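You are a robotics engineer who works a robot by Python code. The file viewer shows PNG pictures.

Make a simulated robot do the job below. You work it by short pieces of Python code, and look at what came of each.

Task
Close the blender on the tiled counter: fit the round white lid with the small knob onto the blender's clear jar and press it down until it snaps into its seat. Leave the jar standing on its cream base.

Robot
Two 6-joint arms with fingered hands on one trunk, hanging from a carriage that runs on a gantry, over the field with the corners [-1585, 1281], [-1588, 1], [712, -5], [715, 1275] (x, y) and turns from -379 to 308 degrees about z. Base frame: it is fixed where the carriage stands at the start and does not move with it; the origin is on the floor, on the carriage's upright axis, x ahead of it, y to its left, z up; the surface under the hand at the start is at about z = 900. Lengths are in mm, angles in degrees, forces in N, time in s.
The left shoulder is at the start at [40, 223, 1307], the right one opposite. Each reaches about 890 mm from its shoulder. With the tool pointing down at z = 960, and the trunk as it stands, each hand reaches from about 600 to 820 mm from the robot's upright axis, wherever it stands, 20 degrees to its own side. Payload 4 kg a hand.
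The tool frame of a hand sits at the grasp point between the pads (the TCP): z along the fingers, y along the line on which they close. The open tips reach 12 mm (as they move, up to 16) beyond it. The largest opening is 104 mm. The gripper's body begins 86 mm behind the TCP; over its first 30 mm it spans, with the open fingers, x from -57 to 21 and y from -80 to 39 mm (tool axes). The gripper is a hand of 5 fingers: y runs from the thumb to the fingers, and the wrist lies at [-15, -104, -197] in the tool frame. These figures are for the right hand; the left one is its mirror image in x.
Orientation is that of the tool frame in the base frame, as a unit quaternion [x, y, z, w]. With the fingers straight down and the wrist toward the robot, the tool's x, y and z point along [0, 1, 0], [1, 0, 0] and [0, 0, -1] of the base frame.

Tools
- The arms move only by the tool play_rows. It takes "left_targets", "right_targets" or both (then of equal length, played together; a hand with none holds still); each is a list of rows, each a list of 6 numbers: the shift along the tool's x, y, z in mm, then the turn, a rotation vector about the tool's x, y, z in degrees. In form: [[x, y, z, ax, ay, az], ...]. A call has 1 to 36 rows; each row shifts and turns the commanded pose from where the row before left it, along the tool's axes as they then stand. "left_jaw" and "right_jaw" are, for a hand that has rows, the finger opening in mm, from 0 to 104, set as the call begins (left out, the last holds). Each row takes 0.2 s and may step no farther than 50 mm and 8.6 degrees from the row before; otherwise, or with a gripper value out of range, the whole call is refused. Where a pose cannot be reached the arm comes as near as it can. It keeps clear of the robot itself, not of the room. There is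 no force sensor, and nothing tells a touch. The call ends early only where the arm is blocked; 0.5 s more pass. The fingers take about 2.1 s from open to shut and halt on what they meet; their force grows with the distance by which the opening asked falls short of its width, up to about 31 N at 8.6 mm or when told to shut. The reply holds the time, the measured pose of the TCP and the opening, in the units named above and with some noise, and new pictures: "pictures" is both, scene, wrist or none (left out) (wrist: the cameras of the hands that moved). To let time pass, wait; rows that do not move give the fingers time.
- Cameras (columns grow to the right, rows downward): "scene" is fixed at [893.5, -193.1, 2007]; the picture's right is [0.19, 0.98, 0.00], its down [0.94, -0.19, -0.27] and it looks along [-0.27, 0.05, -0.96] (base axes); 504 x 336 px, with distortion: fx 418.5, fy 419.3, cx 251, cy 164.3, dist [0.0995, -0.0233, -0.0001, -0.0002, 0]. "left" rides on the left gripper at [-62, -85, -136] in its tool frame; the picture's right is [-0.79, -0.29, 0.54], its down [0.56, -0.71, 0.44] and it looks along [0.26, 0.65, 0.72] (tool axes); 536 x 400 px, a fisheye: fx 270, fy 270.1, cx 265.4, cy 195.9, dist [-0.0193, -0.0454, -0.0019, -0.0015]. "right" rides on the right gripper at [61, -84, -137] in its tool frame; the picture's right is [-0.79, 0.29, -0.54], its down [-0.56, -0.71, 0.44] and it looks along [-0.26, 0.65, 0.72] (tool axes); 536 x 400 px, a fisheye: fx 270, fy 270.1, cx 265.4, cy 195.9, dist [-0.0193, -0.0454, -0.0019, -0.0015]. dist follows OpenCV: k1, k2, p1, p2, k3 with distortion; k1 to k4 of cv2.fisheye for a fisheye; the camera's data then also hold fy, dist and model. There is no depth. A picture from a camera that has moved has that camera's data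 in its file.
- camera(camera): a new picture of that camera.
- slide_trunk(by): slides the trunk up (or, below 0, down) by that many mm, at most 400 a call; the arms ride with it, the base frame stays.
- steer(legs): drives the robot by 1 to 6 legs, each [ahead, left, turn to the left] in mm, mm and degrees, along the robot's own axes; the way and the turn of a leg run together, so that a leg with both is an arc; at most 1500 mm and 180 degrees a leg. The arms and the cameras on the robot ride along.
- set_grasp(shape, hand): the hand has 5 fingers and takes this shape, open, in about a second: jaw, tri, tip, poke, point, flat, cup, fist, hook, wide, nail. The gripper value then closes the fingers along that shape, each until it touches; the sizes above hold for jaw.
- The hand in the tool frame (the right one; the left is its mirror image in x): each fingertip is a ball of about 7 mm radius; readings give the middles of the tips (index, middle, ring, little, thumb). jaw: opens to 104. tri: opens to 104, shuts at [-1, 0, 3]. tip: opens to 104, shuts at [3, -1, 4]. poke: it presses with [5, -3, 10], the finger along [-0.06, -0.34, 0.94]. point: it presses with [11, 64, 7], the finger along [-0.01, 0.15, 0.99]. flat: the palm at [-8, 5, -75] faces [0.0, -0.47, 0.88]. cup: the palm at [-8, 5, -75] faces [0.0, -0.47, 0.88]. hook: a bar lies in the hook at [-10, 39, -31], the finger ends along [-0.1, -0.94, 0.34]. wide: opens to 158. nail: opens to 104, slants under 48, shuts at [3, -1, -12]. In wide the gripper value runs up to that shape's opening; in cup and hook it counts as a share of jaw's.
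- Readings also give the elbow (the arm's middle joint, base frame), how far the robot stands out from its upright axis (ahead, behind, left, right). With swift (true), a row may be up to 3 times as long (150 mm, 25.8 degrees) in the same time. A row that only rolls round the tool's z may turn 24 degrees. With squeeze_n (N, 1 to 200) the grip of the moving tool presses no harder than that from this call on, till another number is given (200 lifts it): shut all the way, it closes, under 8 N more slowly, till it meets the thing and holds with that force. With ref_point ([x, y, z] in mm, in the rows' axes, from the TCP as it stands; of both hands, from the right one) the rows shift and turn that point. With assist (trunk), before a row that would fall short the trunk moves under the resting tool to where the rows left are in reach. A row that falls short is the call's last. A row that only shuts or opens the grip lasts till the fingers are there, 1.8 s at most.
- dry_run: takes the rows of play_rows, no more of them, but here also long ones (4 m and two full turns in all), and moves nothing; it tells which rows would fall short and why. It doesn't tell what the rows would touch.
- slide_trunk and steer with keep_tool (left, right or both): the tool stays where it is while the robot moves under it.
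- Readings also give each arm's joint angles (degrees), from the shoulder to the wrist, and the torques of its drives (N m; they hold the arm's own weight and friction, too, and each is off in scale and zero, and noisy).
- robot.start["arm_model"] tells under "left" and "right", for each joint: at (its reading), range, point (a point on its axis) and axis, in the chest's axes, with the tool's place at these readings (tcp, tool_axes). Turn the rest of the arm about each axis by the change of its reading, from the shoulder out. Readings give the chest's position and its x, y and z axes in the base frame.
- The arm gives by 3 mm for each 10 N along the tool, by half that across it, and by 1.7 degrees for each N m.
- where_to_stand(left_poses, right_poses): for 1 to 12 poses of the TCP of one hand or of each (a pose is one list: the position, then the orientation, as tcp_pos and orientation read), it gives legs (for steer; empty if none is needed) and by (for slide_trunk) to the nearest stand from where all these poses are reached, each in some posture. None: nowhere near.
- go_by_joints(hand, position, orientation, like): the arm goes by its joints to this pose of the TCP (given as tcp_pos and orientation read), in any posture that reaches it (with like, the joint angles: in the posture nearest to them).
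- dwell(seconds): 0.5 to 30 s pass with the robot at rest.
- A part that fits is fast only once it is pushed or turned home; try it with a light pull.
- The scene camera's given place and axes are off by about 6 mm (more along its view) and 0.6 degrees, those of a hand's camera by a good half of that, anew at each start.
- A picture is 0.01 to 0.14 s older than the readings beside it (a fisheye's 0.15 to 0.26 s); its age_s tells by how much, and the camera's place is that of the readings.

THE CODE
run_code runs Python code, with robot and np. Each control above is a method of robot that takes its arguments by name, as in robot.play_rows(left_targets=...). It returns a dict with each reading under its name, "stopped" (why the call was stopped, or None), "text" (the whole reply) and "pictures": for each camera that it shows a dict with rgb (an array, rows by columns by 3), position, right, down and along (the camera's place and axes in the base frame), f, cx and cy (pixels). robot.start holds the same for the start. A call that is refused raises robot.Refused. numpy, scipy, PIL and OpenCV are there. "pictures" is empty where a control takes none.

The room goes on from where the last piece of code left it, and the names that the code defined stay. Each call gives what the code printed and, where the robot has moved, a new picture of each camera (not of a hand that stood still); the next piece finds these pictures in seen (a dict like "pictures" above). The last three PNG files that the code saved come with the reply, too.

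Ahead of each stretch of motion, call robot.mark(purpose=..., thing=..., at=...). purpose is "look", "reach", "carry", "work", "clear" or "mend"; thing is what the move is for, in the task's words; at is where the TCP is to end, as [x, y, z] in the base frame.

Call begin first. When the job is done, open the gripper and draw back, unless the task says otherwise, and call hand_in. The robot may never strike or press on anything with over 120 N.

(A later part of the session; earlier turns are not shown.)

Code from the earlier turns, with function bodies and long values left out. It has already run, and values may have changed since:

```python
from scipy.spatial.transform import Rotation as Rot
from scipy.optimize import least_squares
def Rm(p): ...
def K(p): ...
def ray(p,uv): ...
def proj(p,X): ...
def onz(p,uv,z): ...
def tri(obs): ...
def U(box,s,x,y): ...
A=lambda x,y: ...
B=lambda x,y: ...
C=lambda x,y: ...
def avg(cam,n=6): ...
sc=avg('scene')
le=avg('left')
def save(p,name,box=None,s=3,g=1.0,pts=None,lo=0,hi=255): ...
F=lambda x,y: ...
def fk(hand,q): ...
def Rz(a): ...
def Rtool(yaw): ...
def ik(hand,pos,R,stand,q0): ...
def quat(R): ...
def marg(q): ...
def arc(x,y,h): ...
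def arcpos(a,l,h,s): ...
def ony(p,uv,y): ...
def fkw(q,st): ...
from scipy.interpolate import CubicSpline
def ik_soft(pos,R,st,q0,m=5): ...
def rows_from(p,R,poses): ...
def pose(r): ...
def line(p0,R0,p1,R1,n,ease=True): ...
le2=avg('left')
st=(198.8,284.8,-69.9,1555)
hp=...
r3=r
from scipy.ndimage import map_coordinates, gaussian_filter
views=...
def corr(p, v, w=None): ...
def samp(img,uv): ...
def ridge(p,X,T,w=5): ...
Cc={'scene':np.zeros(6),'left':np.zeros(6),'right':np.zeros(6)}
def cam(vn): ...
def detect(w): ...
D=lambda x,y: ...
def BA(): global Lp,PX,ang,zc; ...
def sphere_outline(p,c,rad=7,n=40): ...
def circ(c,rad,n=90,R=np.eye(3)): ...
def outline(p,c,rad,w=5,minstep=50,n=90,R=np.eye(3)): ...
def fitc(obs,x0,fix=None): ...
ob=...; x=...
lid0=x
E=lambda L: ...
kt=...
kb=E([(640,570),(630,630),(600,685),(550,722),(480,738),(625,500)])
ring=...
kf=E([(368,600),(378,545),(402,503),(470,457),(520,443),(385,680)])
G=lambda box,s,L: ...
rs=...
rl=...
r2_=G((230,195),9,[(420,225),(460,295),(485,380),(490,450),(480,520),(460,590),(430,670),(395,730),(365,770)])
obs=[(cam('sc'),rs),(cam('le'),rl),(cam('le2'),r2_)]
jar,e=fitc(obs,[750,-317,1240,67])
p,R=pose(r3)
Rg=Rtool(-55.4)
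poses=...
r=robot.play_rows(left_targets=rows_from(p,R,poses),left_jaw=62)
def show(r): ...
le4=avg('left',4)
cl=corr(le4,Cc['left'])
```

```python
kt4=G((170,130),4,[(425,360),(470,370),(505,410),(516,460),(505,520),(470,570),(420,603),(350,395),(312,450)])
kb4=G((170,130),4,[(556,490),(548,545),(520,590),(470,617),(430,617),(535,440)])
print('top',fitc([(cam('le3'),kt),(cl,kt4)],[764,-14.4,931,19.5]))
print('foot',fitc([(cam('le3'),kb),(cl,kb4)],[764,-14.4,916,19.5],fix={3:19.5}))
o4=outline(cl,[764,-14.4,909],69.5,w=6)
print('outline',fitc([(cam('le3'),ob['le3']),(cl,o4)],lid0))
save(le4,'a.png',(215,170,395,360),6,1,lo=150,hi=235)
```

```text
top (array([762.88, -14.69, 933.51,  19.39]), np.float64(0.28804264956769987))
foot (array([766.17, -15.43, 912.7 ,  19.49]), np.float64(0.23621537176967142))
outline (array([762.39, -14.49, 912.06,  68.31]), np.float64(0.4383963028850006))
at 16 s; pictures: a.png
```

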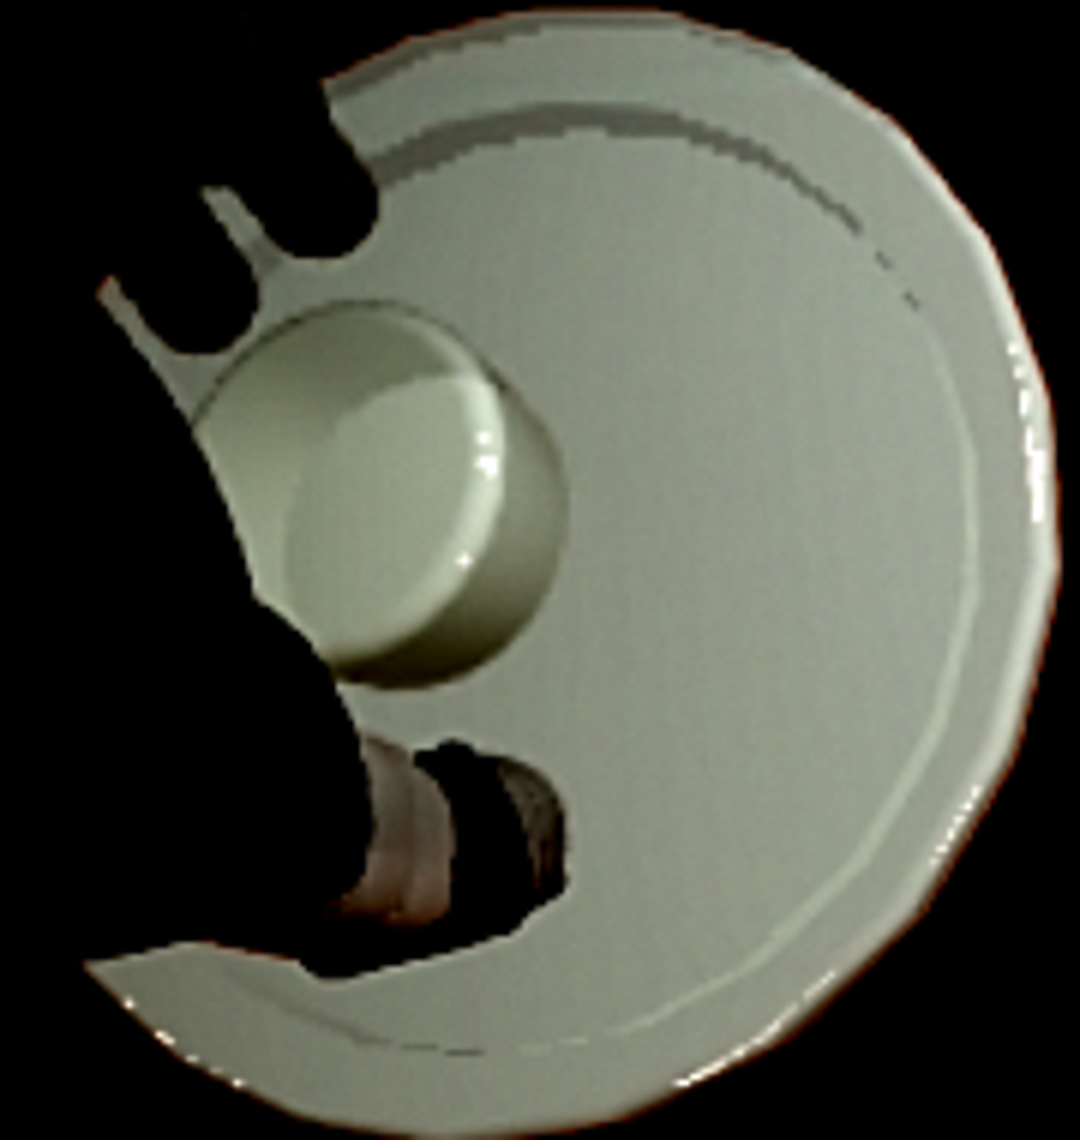

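```python
robot.mark(purpose="reach",thing="round white lid",at=[763.5,-14.5,930])
r=robot.play_rows(left_targets=[[-.4,-.3,-4,0,0,0]]+[[0]*6]*4,left_jaw=0); show(r)
r5=r; le5=avg('left',4); cl=corr(le5,Cc['left'])
save(le5,'a.png',(170,130,420,380),4,1,pts=[proj(cl,circ([763,-14.6,933.5],19.4)),proj(cl,circ([762.5,-14.5,912],68.4))])
```

```text
{'stopped': None, 'clock': 17.1, 'tcp_pos': [765.2, -16.3, 930.7], 'orientation': [0.955, 0.297, 0.0, 0.003], 'finger_gap': 32.9, 'joint torques': [7.27, 6.92, 1.28, 5.1, -0.6, 0.15, 0.07], 'joint angles': [2.4, 16.3, 0.0, 71.6, 7.8, -38.2, 14.5]} [[-6.5, 22.0, 4.6], [9.7, 20.1, 4.2], [0.0, -29.0, 3.1]]
left pos sd [0. 0. 0.] along sd(deg) [0. 0. 0.]
at 17 s; pictures: scene, left, a.png
```

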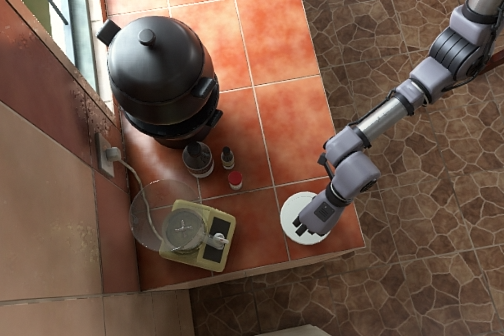

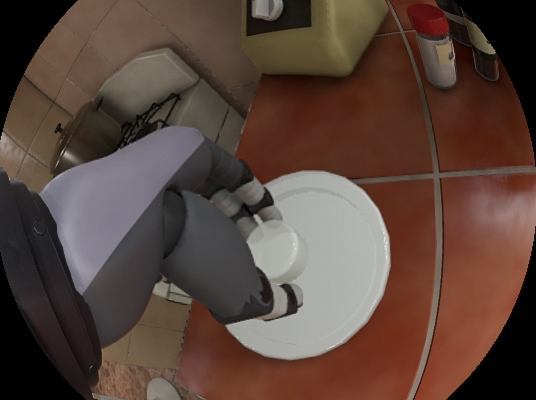

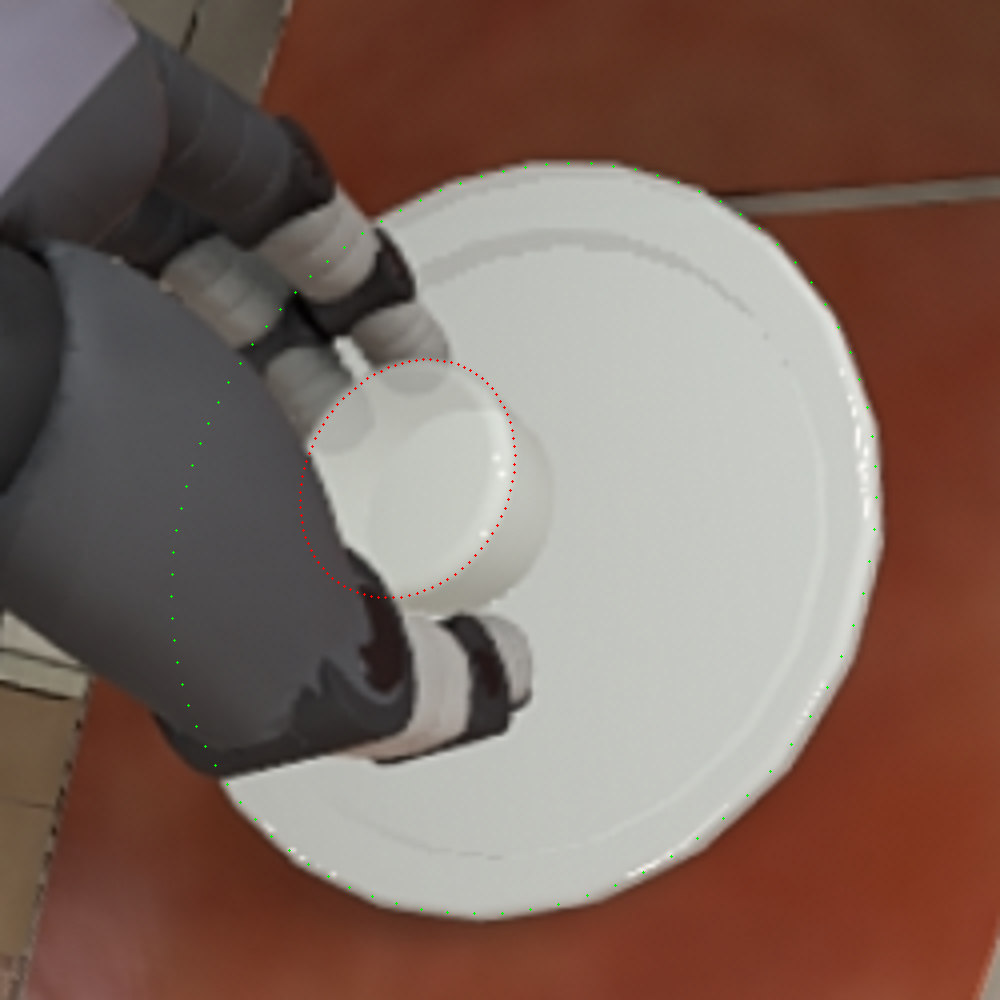

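```python
robot.mark(purpose="carry",thing="round white lid",at=[752.7,-319,1300])
r=robot.play_rows(left_targets=[[0,0,-6,0,0,0],[0,0,-14,0,0,0],[0,0,-24,0,0,0],[0,0,-30,0,0,0]]); show(r)
r6=r; le6=avg('left',4); sc6=avg('scene',4); cl=corr(le6,Cc['left'])
p5,R5=pose(r5); p,R=pose(r)
lidT=R5.T@(np.array([762.5,-14.5,912])-p5); knobT=R5.T@(np.array([763,-14.6,933.5])-p5); print(lidT,knobT)
save(le6,'a.png',(170,130,420,380),4,1,pts=[proj(cl,circ(p+R@knobT,19.4,R=R@R5.T)),proj(cl,circ(p+R@lidT,68.4,R=R@R5.T))])
```

```text
{'stopped': None, 'clock': 18.4, 'tcp_pos': [764.6, -13.2, 1002.7], 'orientation': [0.955, 0.297, 0.001, 0.001], 'finger_gap': 25.3, 'joint torques': [8.67, 7.96, 1.3, 7.21, -0.84, 0.56, 0.1], 'joint angles': [-1.6, 20.3, 0.0, 88.7, 9.4, -51.4, 18.2]} [[-7.4, 21.1, 3.7], [10.1, 17.7, 2.6], [1.0, -25.5, 3.7]]
left pos sd [0. 0. 0.] along sd(deg) [0. 0. 0.]
scene pos sd [0. 0. 0.] along sd(deg) [0. 0. 0.]
[-1.17 -3.12 18.68] [-0.85 -2.63 -2.81]
at 18 s; pictures: scene, left, a.png
```

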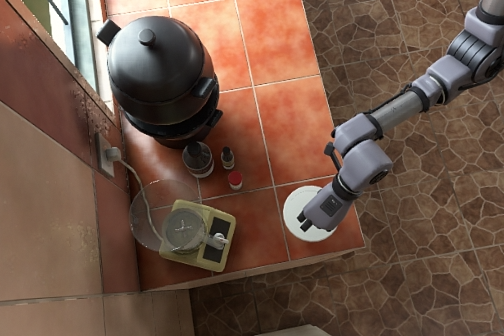

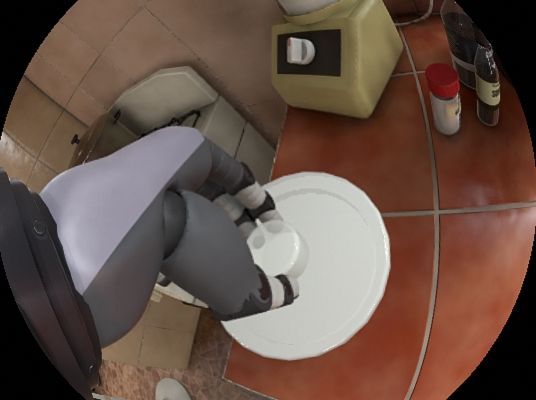

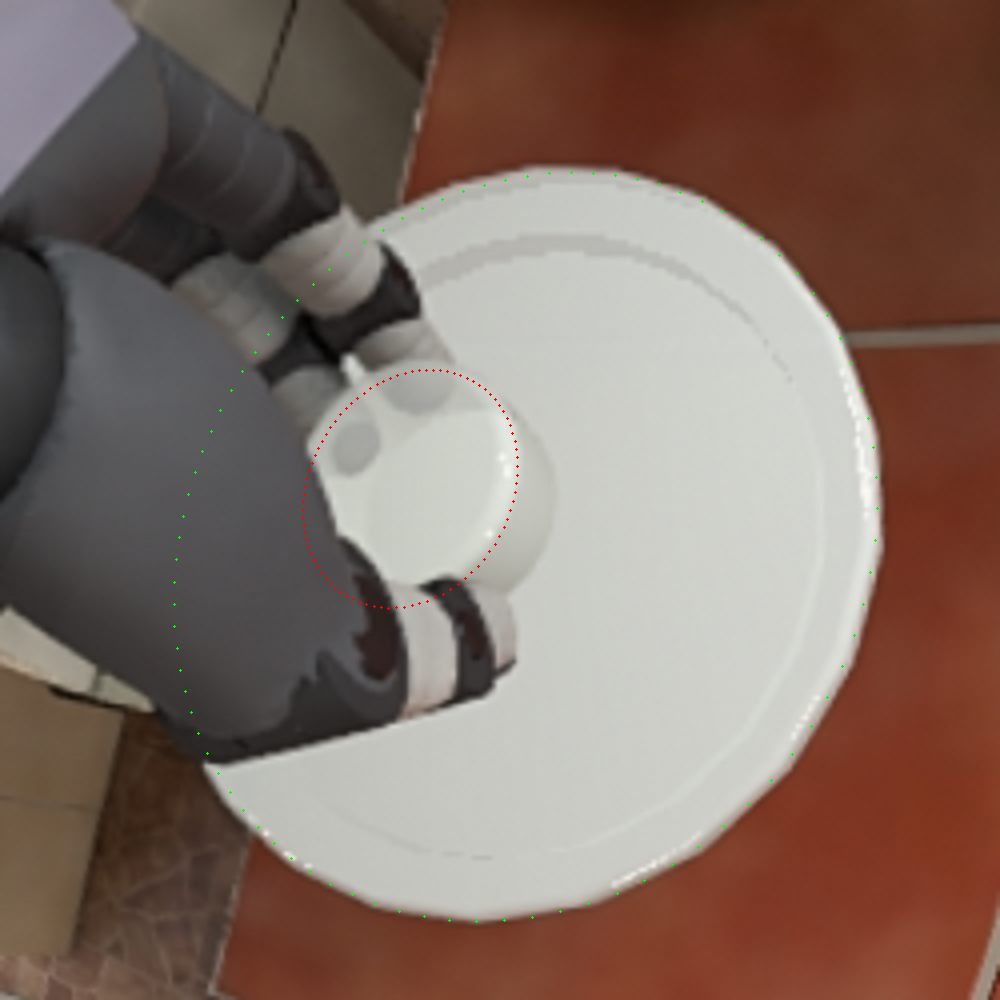

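```python
def silres(p,uv,c,Rl,rad,h):
    # signed px distance of outline points to the silhouette of a disc (centre c, +-h thick)
    d=ray(p,uv)@Rl; o=Rl.T@(p['position']-c); es=[]
    for z in (-h,0,h):
        t=(z-o[2])/d[:,2]; X=o+d*t[:,None]; rr=np.hypot(X[:,0],X[:,1]); u=X[:,:2]/rr[:,None]
        k=np.sqrt(1/(1+(np.sum(d[:,:2]*u,1)/d[:,2])**2))
        es.append((rr-rad)*k*p['f']/t)
    return np.min(es,0)
def good(p,uv):
    # keep outline points whose outside is not the hand
    return uv
c4=corr(le4,Cc['left']); c5=corr(le5,Cc['left']); c6=corr(le6,Cc['left'])
def hm(uv): # drop points near the hand in the left picture
    return uv[(uv[:,0]>272)|((uv[:,1]>328)&(uv[:,0]>228))]
o4=hm(outline(c4,[763,-14.5,911],69,w=5,n=180)); o5=hm(outline(c5,[763,-14.5,911],69,w=5,n=180))
obsL=[(cam(v),ob[v]) for v in ('sc','le','ri','ri1')]+[(cam('le3'),ob['le3'][ob['le3'][:,0]>283]),(c4,o4),(c5,o5)]
s=least_squares(lambda x:np.concatenate([silres(p,u,x[:3],np.eye(3),x[3],x[4]) for p,u in obsL]),[763,-14.5,910,68.5,2],loss='soft_l1',f_scale=.4)
LM=s.x; print(LM,[round(float(np.median(abs(silres(p,u,LM[:3],np.eye(3),LM[3],LM[4])))),2) for p,u in obsL])
def tilt(a): return Rot.from_rotvec(np.radians([a[0],a[1],0])).as_matrix()
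def fitlid(obs,c0,extra=()):
    def f(x):
        Rl=tilt(x[3:]); res=[silres(p,u,x[:3],Rl,LM[3],LM[4])*min(1,np.sqrt(30/len(u))) for p,u in obs]
        for p,u,dz,rad in extra: res.append(silres(p,u,x[:3]+Rl@[0,0,dz],Rl,rad,0))
        return np.concatenate(res)
    s=least_squares(f,np.r_[c0,0,0],loss='soft_l1',f_scale=.4)
    return s.x,np.sqrt(np.diag(np.linalg.inv(s.jac.T@s.jac)))*.4,np.median(abs(s.fun))
print('on counter, hand cam only',fitlid([(c5,o5)],LM[:3]))
p,R=pose(r6); c0=p+R@R5.T@(LM[:3]-p5); print('expected',c0)
o6=hm(outline(c6,c0,69,w=5,n=180)); s6=corr(sc6,Cc['scene']); os6=outline(s6,c0,69,w=3,n=120,minstep=90)
print('hand cam',fitlid([(c6,o6)],c0)); print('both',fitlid([(c6,o6),(s6,os6)],c0))
save(sc6,'a.png',(270,170,360,255),10,1,pts=[os6])
save(le6,'b.png',(215,170,395,360),6,1,lo=150,hi=235,pts=[o6]); save(le5,'c.png',(215,170,395,360),6,1,lo=150,hi=235,pts=[o5])
```

```text
[763.04 -14.45 908.53  68.59   3.6 ] [0.13, 0.29, 0.13, 0.16, 0.56, 0.37, 0.52]
on counter, hand cam only (array([762.62, -13.91, 908.99,  -0.59,  -0.29]), array([0.09, 0.11, 0.24, 0.31, 0.59]), np.float64(0.09949680688067787))
expected [762.45 -11.25 980.54]
hand cam (array([762.39, -11.79, 981.84,   0.52,  -1.91]), array([0.09, 0.11, 0.25, 0.33, 0.68]), np.float64(0.10565917555981644))
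both (array([762.52, -11.85, 981.62,   0.4 ,  -2.49]), array([0.09, 0.11, 0.25, 0.33, 0.66]), np.float64(0.1283134095483453))
at 18 s; pictures: a.png, b.png, c.png
```

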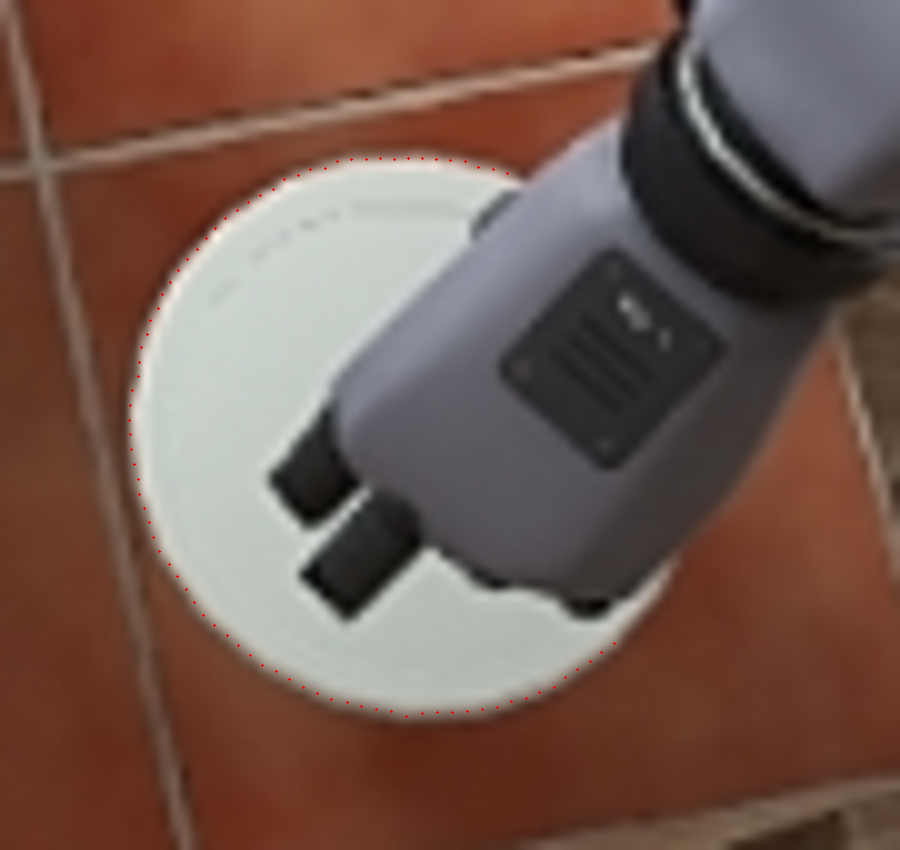

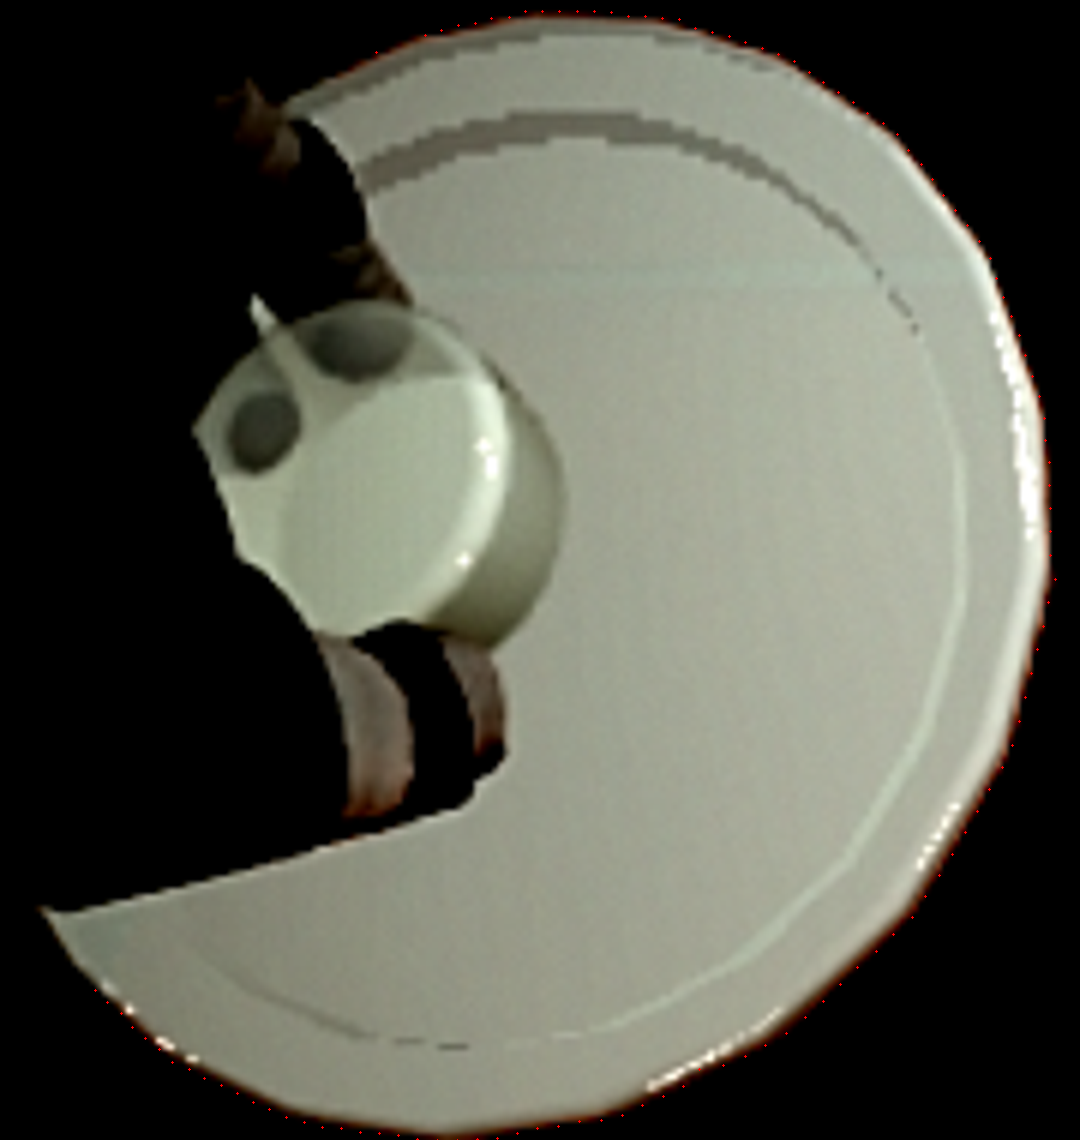

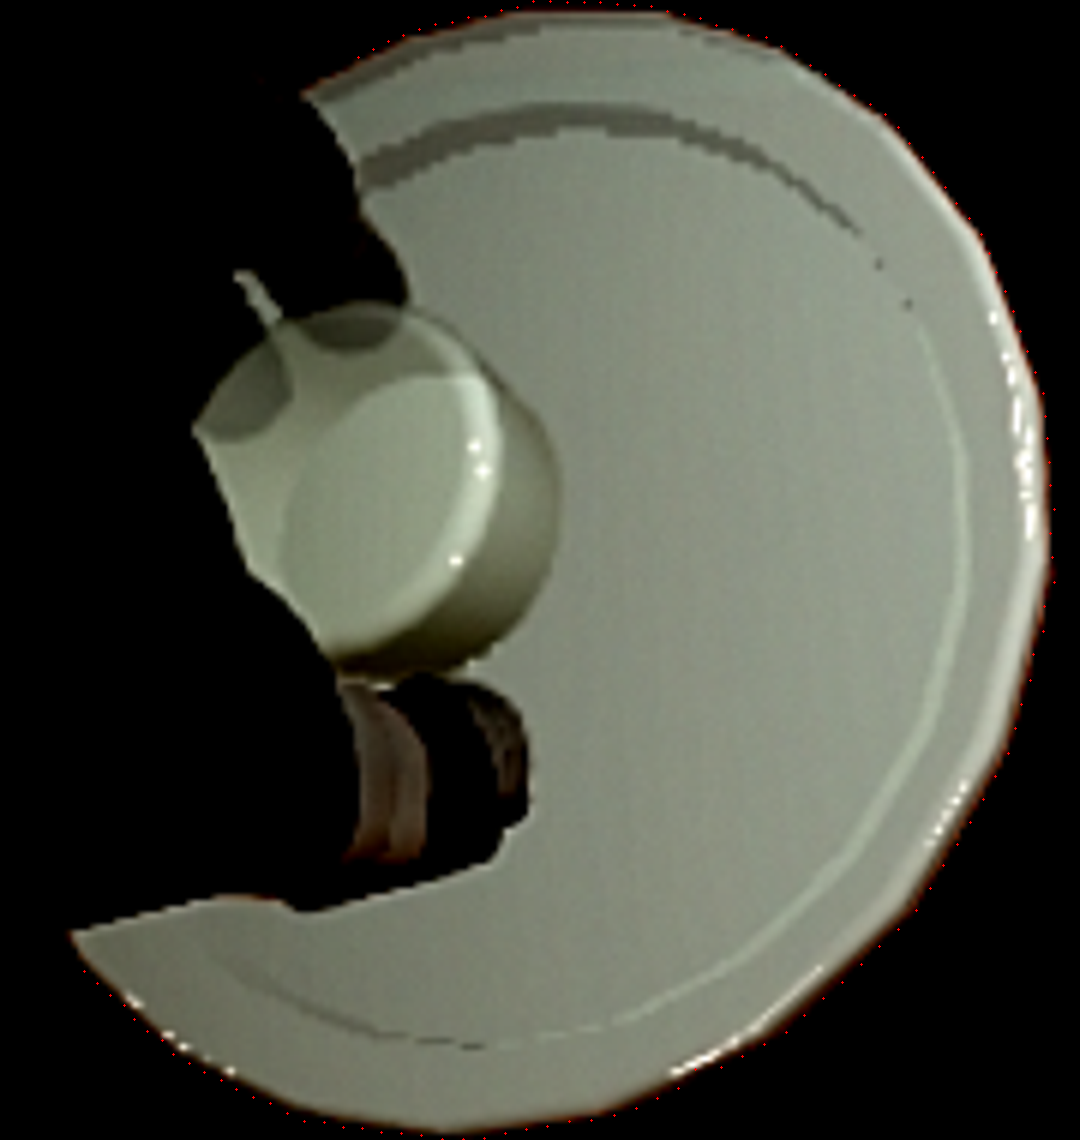

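```python
p,R=pose(r6); lidc=np.array([762.5,-11.85,981.7]); lidT=R.T@(lidc-p); RlT=R.T@tilt([1.0,-1.8])
Rc=tilt([1.0,-1.8]).T@R
goal=np.array([750.5,-317.3,1250+15+13.5])-Rc@lidT; print(goal)
W=np.array([p,[764,-22,1110],[762,-55,1220],[759,-125,1302],[756,-215,1326],[753.5,-290,1316],goal])
d=np.r_[0,np.cumsum(np.linalg.norm(np.diff(W,axis=0),axis=1))]; cs=CubicSpline(d/d[-1],W,bc_type='natural')
N=20; q=np.array(r6['left_joint angles']); poses=[]; rv=Rot.from_matrix(R.T@Rc).as_rotvec()
for i in range(1,N+1):
    s=i/N; s=.3*s+.7*(3*s*s-2*s**3); pos=cs(s); Ri=R@Rot.from_rotvec(rv*min(1,1.5*s)).as_matrix(); poses.append((pos,Ri))
    q,err,el,wr=ik('left',pos,Ri,st,q); print(pos,np.round(q),round(err,1),np.round(el))
rows=rows_from(p,R,poses); print(np.linalg.norm(np.array(rows)[:,:3],axis=1).max())
print(robot.dry_run(left_targets=rows)['text'])
```

```text
[ 753.26 -318.28 1299.44]
[ 764.57  -13.72 1013.4 ] [ -2.  21.   0.  91.  10. -53.  18.] 0.0 [ 545.  347. 1233.]
[ 764.51  -14.52 1029.12] [ -2.  22.   0.  93.  11. -56.  19.] 0.0 [ 549.  350. 1235.]
[ 764.43  -15.73 1049.29] [ -2.  23.   0.  97.  11. -59.  20.] 0.0 [ 556.  353. 1238.]
[ 764.3   -17.62 1073.31] [ -2.  25.   0. 101.  13. -63.  21.] 0.0 [ 564.  355. 1242.]
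[ 764.09  -20.66 1100.55] [ -1.  27.   0. 105.  14. -67.  23.] 0.0 [ 574.  354. 1246.]
[ 763.76  -25.5  1130.34] [  0.  28.   0. 108.  16. -72.  24.] 0.0 [ 586.  350. 1252.]
[ 763.27  -32.91 1161.92] [  3.  29.   0. 111.  17. -77.  25.] 0.0 [ 596.  339. 1257.]
[ 762.62  -43.69 1194.43] [  7.  30.   0. 113.  18. -82.  25.] 0.0 [ 605.  321. 1262.]
[ 761.81  -58.61 1226.99] [ 12.  29.   0. 113.  18. -88.  24.] 0.0 [ 609.  293. 1266.]
[ 760.87  -78.19 1258.1 ] [ 19.  26.   0. 112.  17. -94.  22.] 0.0 [ 608.  255. 1272.]
[ 759.84 -102.37 1285.06] [ 26.  22.   0. 109.  15. -98.  19.] 0.0 [ 601.  213. 1281.]
[ 758.8  -130.78 1305.27] [ 32.  18.   0. 104.  11. -99.  16.] 0.0 [ 591.  172. 1295.]
[ 757.78 -162.28 1317.72] [ 38.  14.   0.  97.   7. -99.  13.] 0.0 [ 579.  137. 1311.]
[ 756.72 -194.63 1324.13] [ 43.  11.   0.  89.   3. -96.  12.] 0.0 [ 568.  108. 1328.]
[ 755.6  -225.7  1326.46] [ 47.   8.   0.  82.   1. -92.  11.] 0.0 [ 560.   85. 1347.]
[ 754.54 -253.68 1325.41] [ 51.   6.   0.  74.  -1. -88.  11.] 0.0 [ 553.   67. 1364.]
[ 753.79 -277.23 1320.73] [ 54.   4.   0.  66.  -3. -84.  12.] 0.0 [ 549.   54. 1380.]
[ 753.41 -295.69 1313.24] [ 57.   3.   0.  59.  -4. -80.  12.] 0.0 [ 546.   45. 1393.]
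[ 753.3  -309.25 1305.32] [ 59.   3.   0.  54.  -5. -76.  13.] 0.0 [ 544.   38. 1404.]
[ 753.26 -318.28 1299.44] [ 61.   2.   0.  49.  -5. -74.  13.] 0.0 [ 543.   34. 1412.]
36.77211848641999
every row is in reach
left fingertips at the last pose, as now bent (base frame): [[761.0, -341.0, 1296.0], [773.0, -329.0, 1296.0], [776.0, -298.0, 1362.0], [786.0, -287.0, 1367.0], [741.0, -299.0, 1296.0]]
at 18 s; pictures: scene
```

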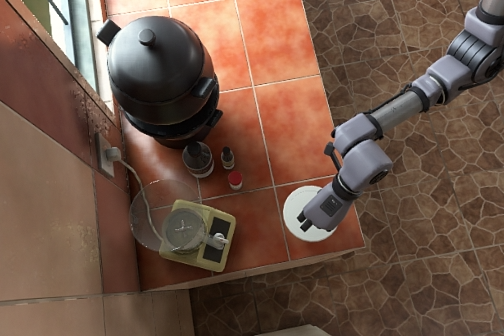

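```python
robot.mark(purpose="carry",thing="round white lid",at=[float(v) for v in goal])
r=robot.play_rows(left_targets=rows); show(r)
r7=r; le7=avg('left',6); sc7=avg('scene',6); ri7=avg('right',4)
c7=corr(le7,Cc['left']); s7=corr(sc7,Cc['scene'])
p,R=pose(r7); c0=p+R@lidT; print('expected',c0,'lid normal',(R@RlT)[:,2]*57.3)
o7=hm(outline(c7,c0,69,w=5,n=180,minstep=30)); os7=outline(s7,c0,69,w=3,n=120,minstep=60)
print(len(o7),len(os7))
print('hand cam',fitlid([(c7,o7)],c0)); print('both',fitlid([(c7,o7),(s7,os7)],c0))
save(sc7,'a.png',(105,150,245,280),8,1,pts=[os7,proj(s7,circ(jar[:3],jar[3]))])
save(le7,'b.png',(190,140,440,400),4,1,pts=[o7,proj(c7,circ(jar[:3],jar[3]))])
```

```text
{'stopped': None, 'clock': 22.8, 'tcp_pos': [755.1, -318.8, 1299.4], 'orientation': [0.954, 0.298, -0.017, 0.002], 'finger_gap': 0.3, 'joint torques': [23.44, 1.39, 1.41, 7.44, -0.88, 0.64, 0.14], 'joint angles': [61.0, 2.5, 0.0, 48.4, -5.1, -73.2, 13.3]} [[-5.4, 6.1, 5.0], [10.5, 0.3, 3.3], [0.4, 0.2, 1.3]]
left pos sd [0.07 0.04 0.07] along sd(deg) [0.06 0.14 0.12]
scene pos sd [0. 0. 0.] along sd(deg) [0. 0. 0.]
right pos sd [0. 0. 0.] along sd(deg) [0. 0. 0.]
expected [ 752.29 -317.72 1278.47] lid normal [ 0.14 -0.28 57.3 ]
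1 3
code27:27: RuntimeWarning: invalid value encountered in sqrt
  return s.x,np.sqrt(np.diag(np.linalg.inv(s.jac.T@s.jac)))*.4,np.median(abs(s.fun))
hand cam (array([ 752.15, -318.36, 1278.25,   -0.21,    0.05]), array([        nan, 25393506.86,        0.  ,        0.  ,         nan]), np.float64(6.100342411351409e-07))
both (array([ 740.05, -301.77, 1242.49,   46.77,   26.28]), array([nan, nan, nan, nan, nan]), np.float64(7.737912737585918e-08))
at 25 s; pictures: scene, left, a.png, b.png
```

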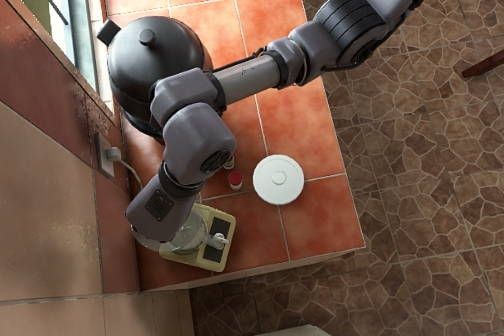

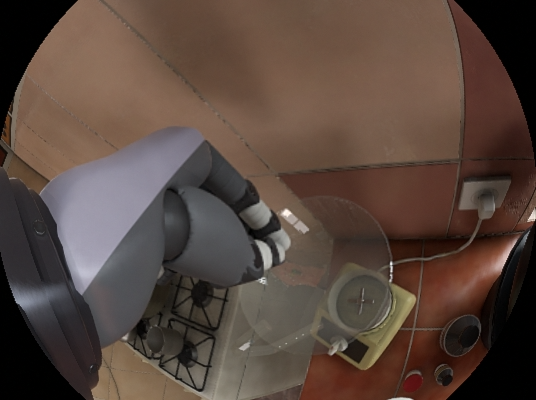

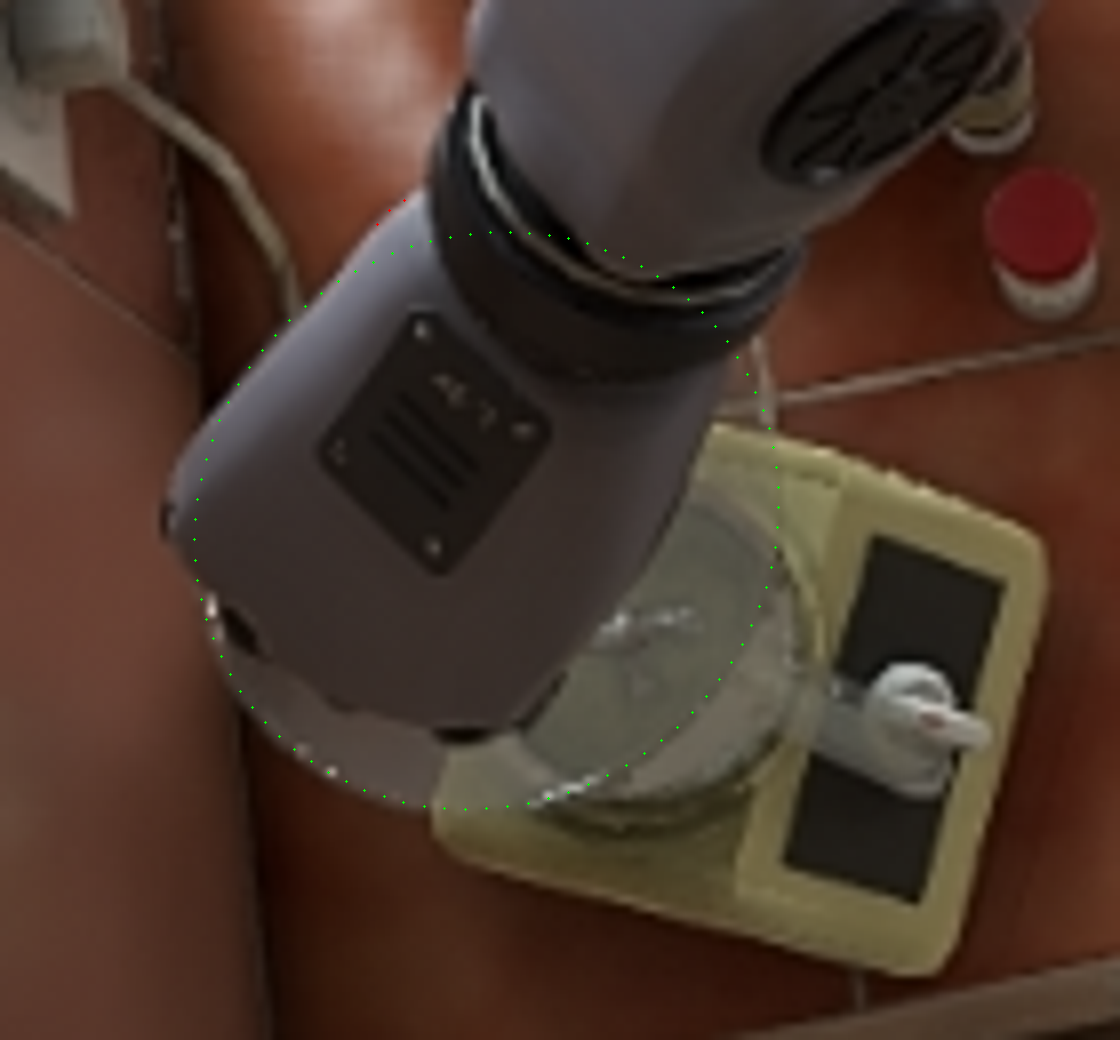

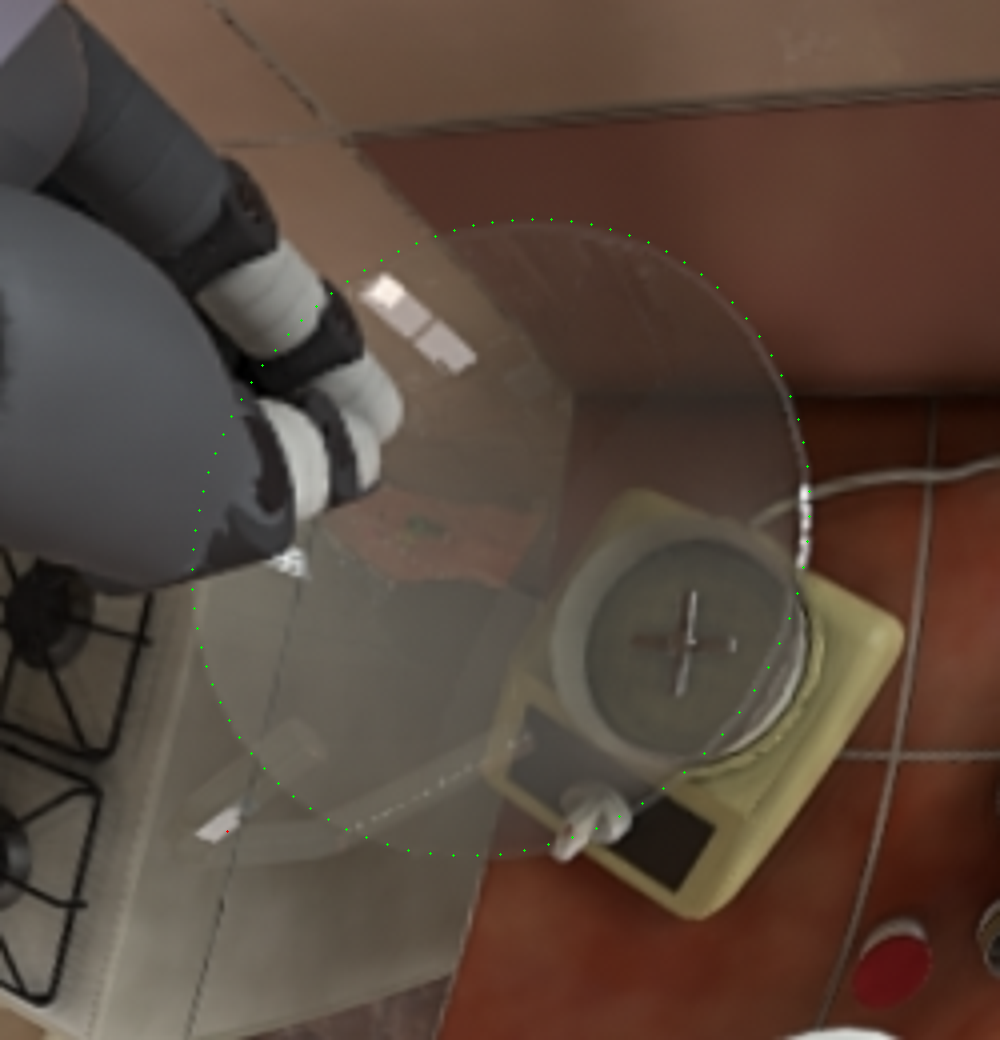

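```python
sc8=avg('scene',6); s8=corr(sc8,Cc['scene'])
c=onz(s8,np.array([278.5,179.5]),908.5)
for it in range(2):
    o8=outline(s8,c,69,w=4,n=120); s=least_squares(lambda x:silres(s8,o8,np.r_[x,LM[2]],np.eye(3),LM[3],LM[4]),c[:2],loss='soft_l1',f_scale=.4); c=np.r_[s.x,LM[2]]
print(c,np.median(abs(s.fun)),len(o8))
s0=least_squares(lambda x:silres(cam('sc'),ob['sc'],np.r_[x,LM[2]],np.eye(3),LM[3],LM[4]),LM[:2]); print('same method at first place',s0.x,LM[:2])
lid1=c+np.r_[LM[:2]-s0.x,0]; print(lid1)
save(sc8,'a.png',(170,130,330,290),6,1,pts=[proj(s8,circ(np.r_[c[:2],933],19.4,30))])
save(sc,'b.png',(170,130,330,290),6,1)
save(ri7,'c.png',(0,0,200,220),5,.7)
```

```text
scene pos sd [0. 0. 0.] along sd(deg) [0. 0. 0.]
[648.61 -65.04 908.53] 0.12592383814985622 120
same method at first place [763.6  -14.42] [763.04 -14.45]
[648.04 -65.06 908.53]
at 28 s; pictures: a.png, b.png, c.png
```

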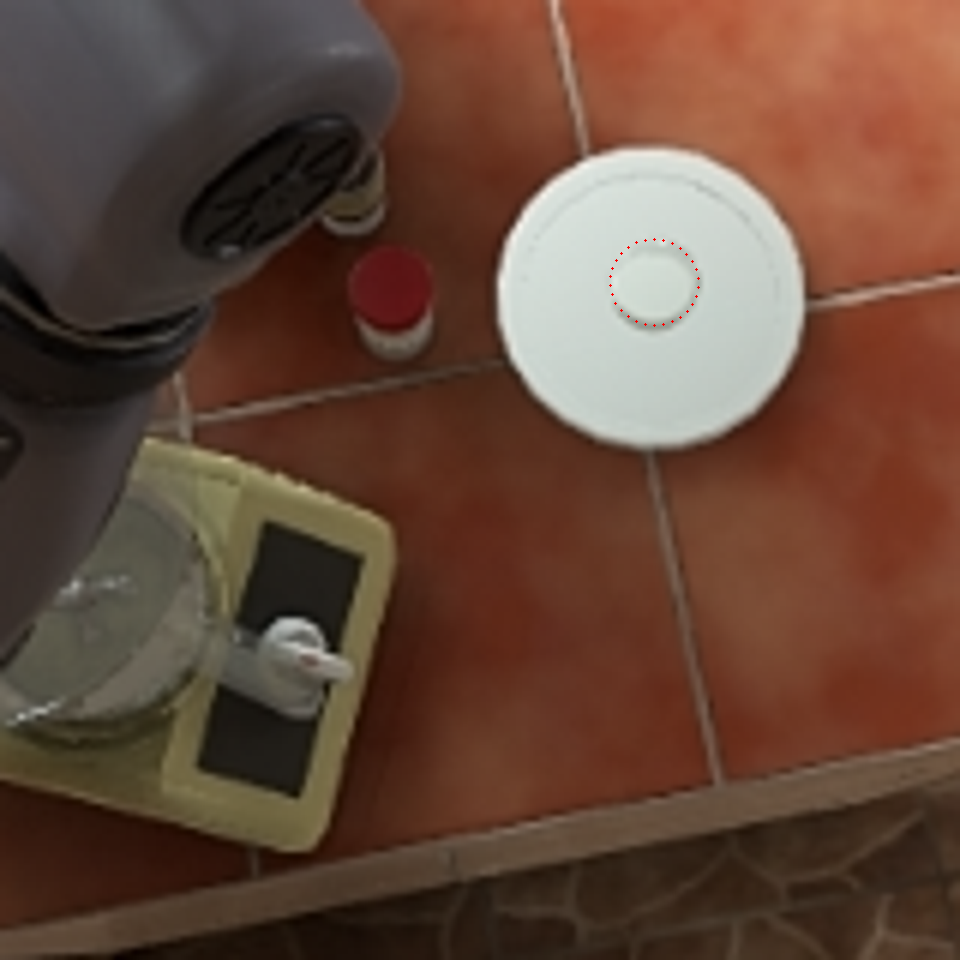

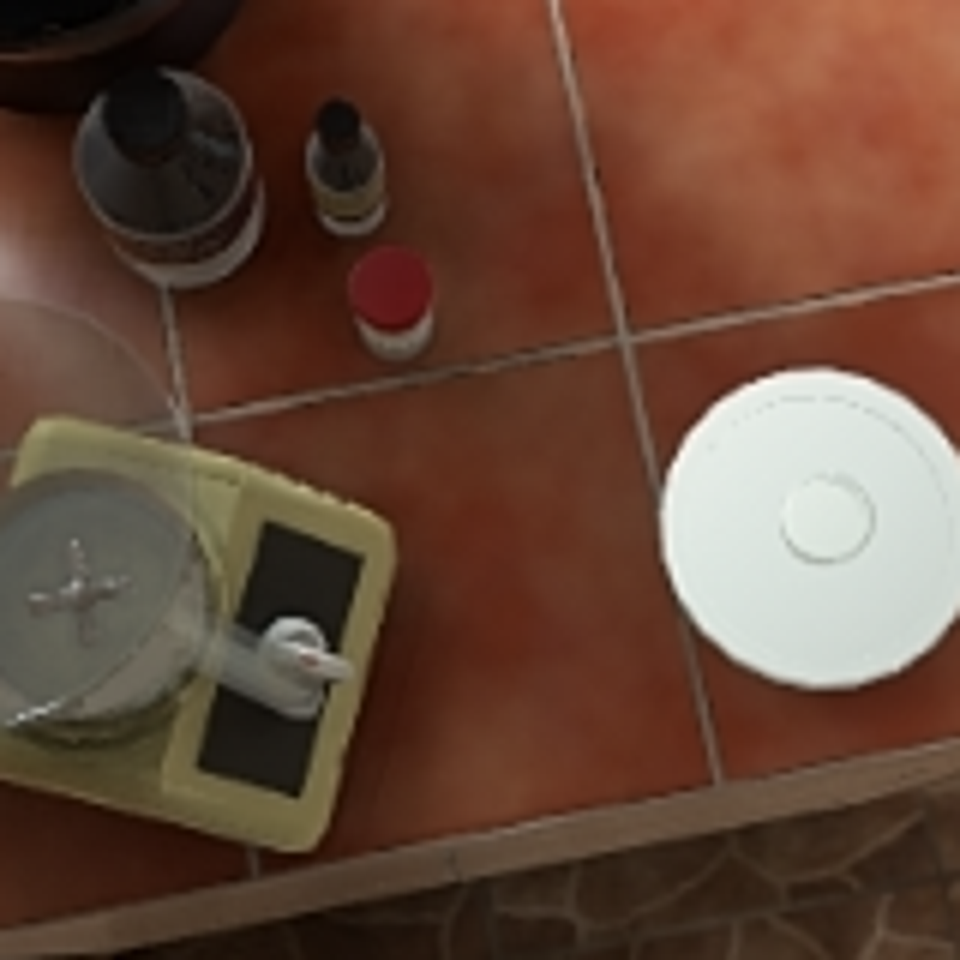

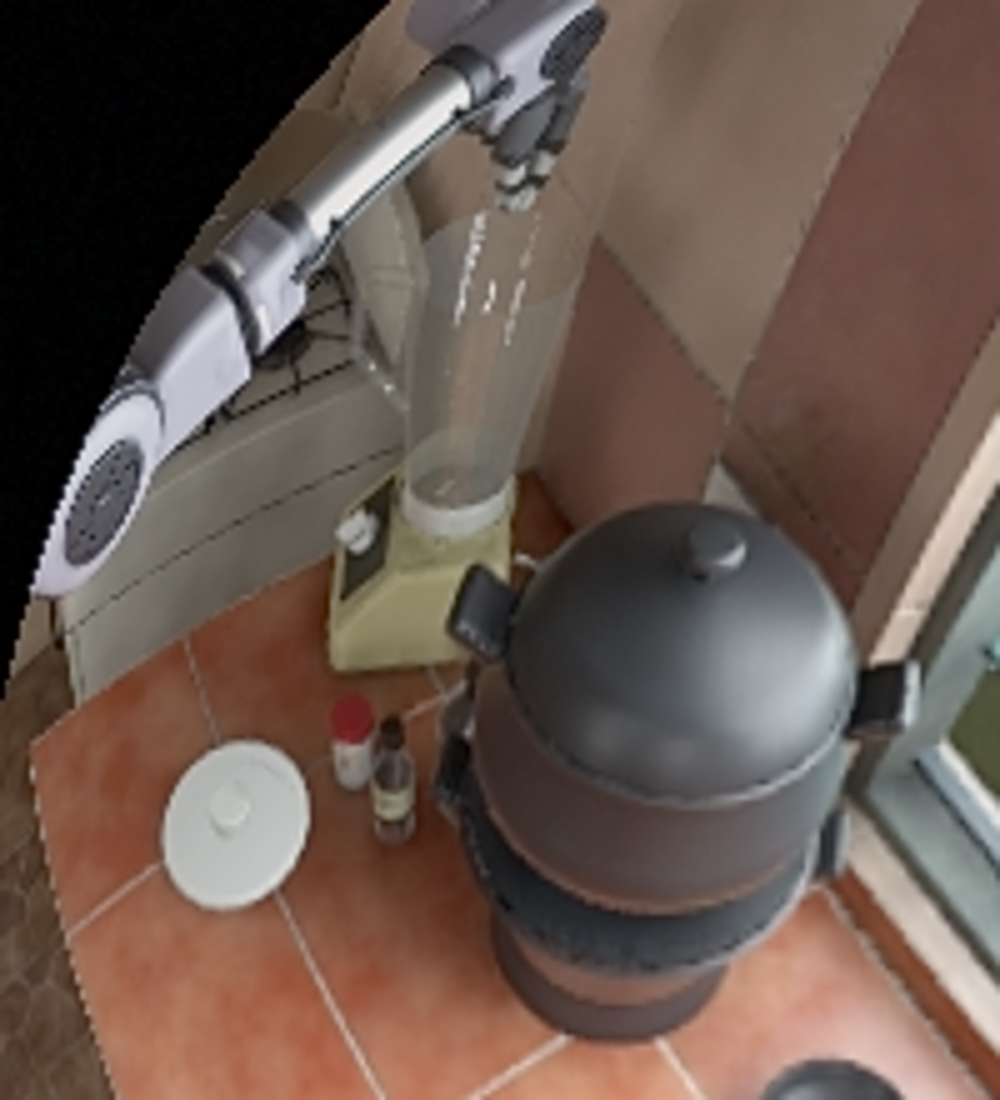

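```python
r7p=G((190,140),4,[(400,255),(470,229),(540,220),(620,232),(700,275),(760,340),(797,420),(810,500),(800,590),(770,668),(725,740),(660,803),(500,853),(430,852),(350,828),(270,775),(215,690),(194,600)])
print('rim in le7',fitc([(c7,r7p)],jar,fix={2:jar[2]}),fitc([(c7,r7p),(cam('le2'),r2_),(cam('le'),rl)],jar))
p,R=pose(r7); Rg=Rtool(-55.4)
g2=np.array([648.0,-65.06,0])-Rg@np.array([1.2,-1.5,0]); g2[2]=990; print(g2)
W=np.array([p,[738,-235,1308],[706,-140,1262],[672,-85,1150],[653,-67,1050],g2])
d=np.r_[0,np.cumsum(np.linalg.norm(np.diff(W,axis=0),axis=1))]; cs=CubicSpline(d/d[-1],W,bc_type='natural')
N=16; q=np.array(r7['left_joint angles']); poses=[]; rv=Rot.from_matrix(R.T@Rg).as_rotvec()
for i in range(1,N+1):
    s=i/N; s=.5*s+.5*(3*s*s-2*s**3); pos=cs(s); Ri=R@Rot.from_rotvec(rv*min(1,1.5*s)).as_matrix(); poses.append((pos,Ri))
    q,err,el,wr=ik('left',pos,Ri,st,q); H=pos+hp@Ri.T
    dj=np.hypot(np.maximum(np.hypot(H[:,0]-750,H[:,1]+317)-67,0),np.maximum(H[:,2]-1251,0)).min()
    dh=np.linalg.norm(H-[795,-215,1205],axis=1).min(); dp=np.linalg.norm(H-[500,-205,1215],axis=1).min()
    print(np.round(pos),np.round(q),round(err,1),'jar %.0f handle %.0f pot %.0f'%(dj,dh,dp))
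rows=rows_from(p,R,poses); print(np.linalg.norm(np.array(rows)[:,:3],axis=1).max())
```

```text
rim in le7 (array([ 749.8 , -316.74, 1250.13,   64.79]), np.float64(0.3351325642797504)) (array([ 749.47, -316.61, 1250.88,   64.62]), np.float64(0.29257167875310486))
[647.86 -66.98 990.  ]
[ 752. -301. 1303.] [ 57.   3.   0.  57.  -5. -78.  13.] 0.0 jar 47 handle 127 pot 245
[ 748. -279. 1307.] [ 53.   4.   0.  66.  -4. -83.  12.] 0.0 jar 51 handle 127 pot 239
[ 742. -252. 1309.] [ 49.   4.   0.  75.  -3. -88.  12.] 0.0 jar 53 handle 124 pot 232
[ 735. -222. 1306.] [ 44.   5.   0.  84.  -2. -92.  12.] 0.0 jar 51 handle 108 pot 226
[ 725. -191. 1296.] [ 38.   6.   0.  93.  -2. -95.  12.] 0.0 jar 43 handle 94 pot 219
[ 714. -160. 1279.] [ 32.   7.   0. 101.  -1. -97.  13.] 0.0 jar 50 handle 85 pot 214
[ 703. -133. 1255.] [ 26.   7.   0. 106.  -1. -96.  13.] 0.0 jar 70 handle 85 pot 211
[ 692. -113. 1224.] [ 19.   7.   0. 109.  -2. -93.  14.] 0.0 jar 83 handle 95 pot 211
[ 682.  -98. 1191.] [ 14.   6.   0. 110.  -3. -88.  14.] 0.0 jar 100 handle 101 pot 199
[ 673.  -86. 1155.] [  9.   5.   0. 110.  -5. -83.  14.] 0.0 jar 113 handle 116 pot 187
[ 665.  -78. 1121.] [  5.   4.   0. 108.  -6. -77.  15.] 0.0 jar 124 handle 137 pot 180
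[ 659.  -71. 1088.] [  3.   3.   0. 105.  -7. -71.  15.] 0.0 jar 132 handle 161 pot 179
[ 654.  -68. 1058.] [  1.   2.   0. 101.  -8. -66.  16.] 0.0 jar 137 handle 182 pot 182
[ 651.  -66. 1031.] [  0.   1.   0.  97.  -9. -61.  17.] 0.0 jar 140 handle 195 pot 187
[ 649.  -67. 1008.] [  0.   1.   0.  92.  -9. -57.  17.] 0.0 jar 140 handle 206 pot 194
[648. -67. 990.] [  0.   1.   0.  89. -10. -53.  18.] 0.0 jar 140 handle 216 pot 200
38.485767112541915
at 28 s; pictures: none, as the robot has not moved
```

```python
robot.mark(purpose="mend",thing="round white lid",at=[648,-66.5,931])
r=robot.play_rows(left_targets=rows,left_jaw=62); show(r)
r9=r; le9=avg('left',4); c9=corr(le9,Cc['left'])
o9=outline(c9,lid1,69,w=6,n=180); o9=o9[(o9[:,0]>285)&~((o9[:,0]<320)&(o9[:,1]>285)&(o9[:,1]<340))]
print(fitlid([(c9,o9)],lid1))
s=least_squares(lambda x:silres(c9,o9,x,np.eye(3),LM[3],LM[4]),lid1,loss='soft_l1',f_scale=.4); print('level fit',s.x)
save(le9,'a.png',(190,150,440,400),4,1,pts=[o9,proj(c9,circ(np.r_[lid1[:2],933],19.4,60))])
```

```text
{'stopped': None, 'clock': 31.5, 'tcp_pos': [646.8, -69.8, 990.0], 'orientation': [0.954, 0.3, 0.001, 0.002], 'finger_gap': 63.9, 'joint torques': [8.64, 1.03, 1.32, 7.46, -0.96, 0.56, 0.16], 'joint angles': [0.3, 0.5, 0.0, 88.3, -10.6, -52.8, 18.5]} [[-8.7, 38.3, 3.8], [10.9, 38.5, 4.4], [1.2, -38.9, 3.1]]
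left pos sd [0. 0. 0.] along sd(deg) [0. 0. 0.]
(array([648.  , -66.21, 907.74,  -0.02,  -0.9 ]), array([0.12, 0.14, 0.58, 0.76, 0.87]), np.float64(0.08811833716707158))
level fit [647.98 -66.18 907.94]
at 31 s; pictures: scene, left, a.png
```

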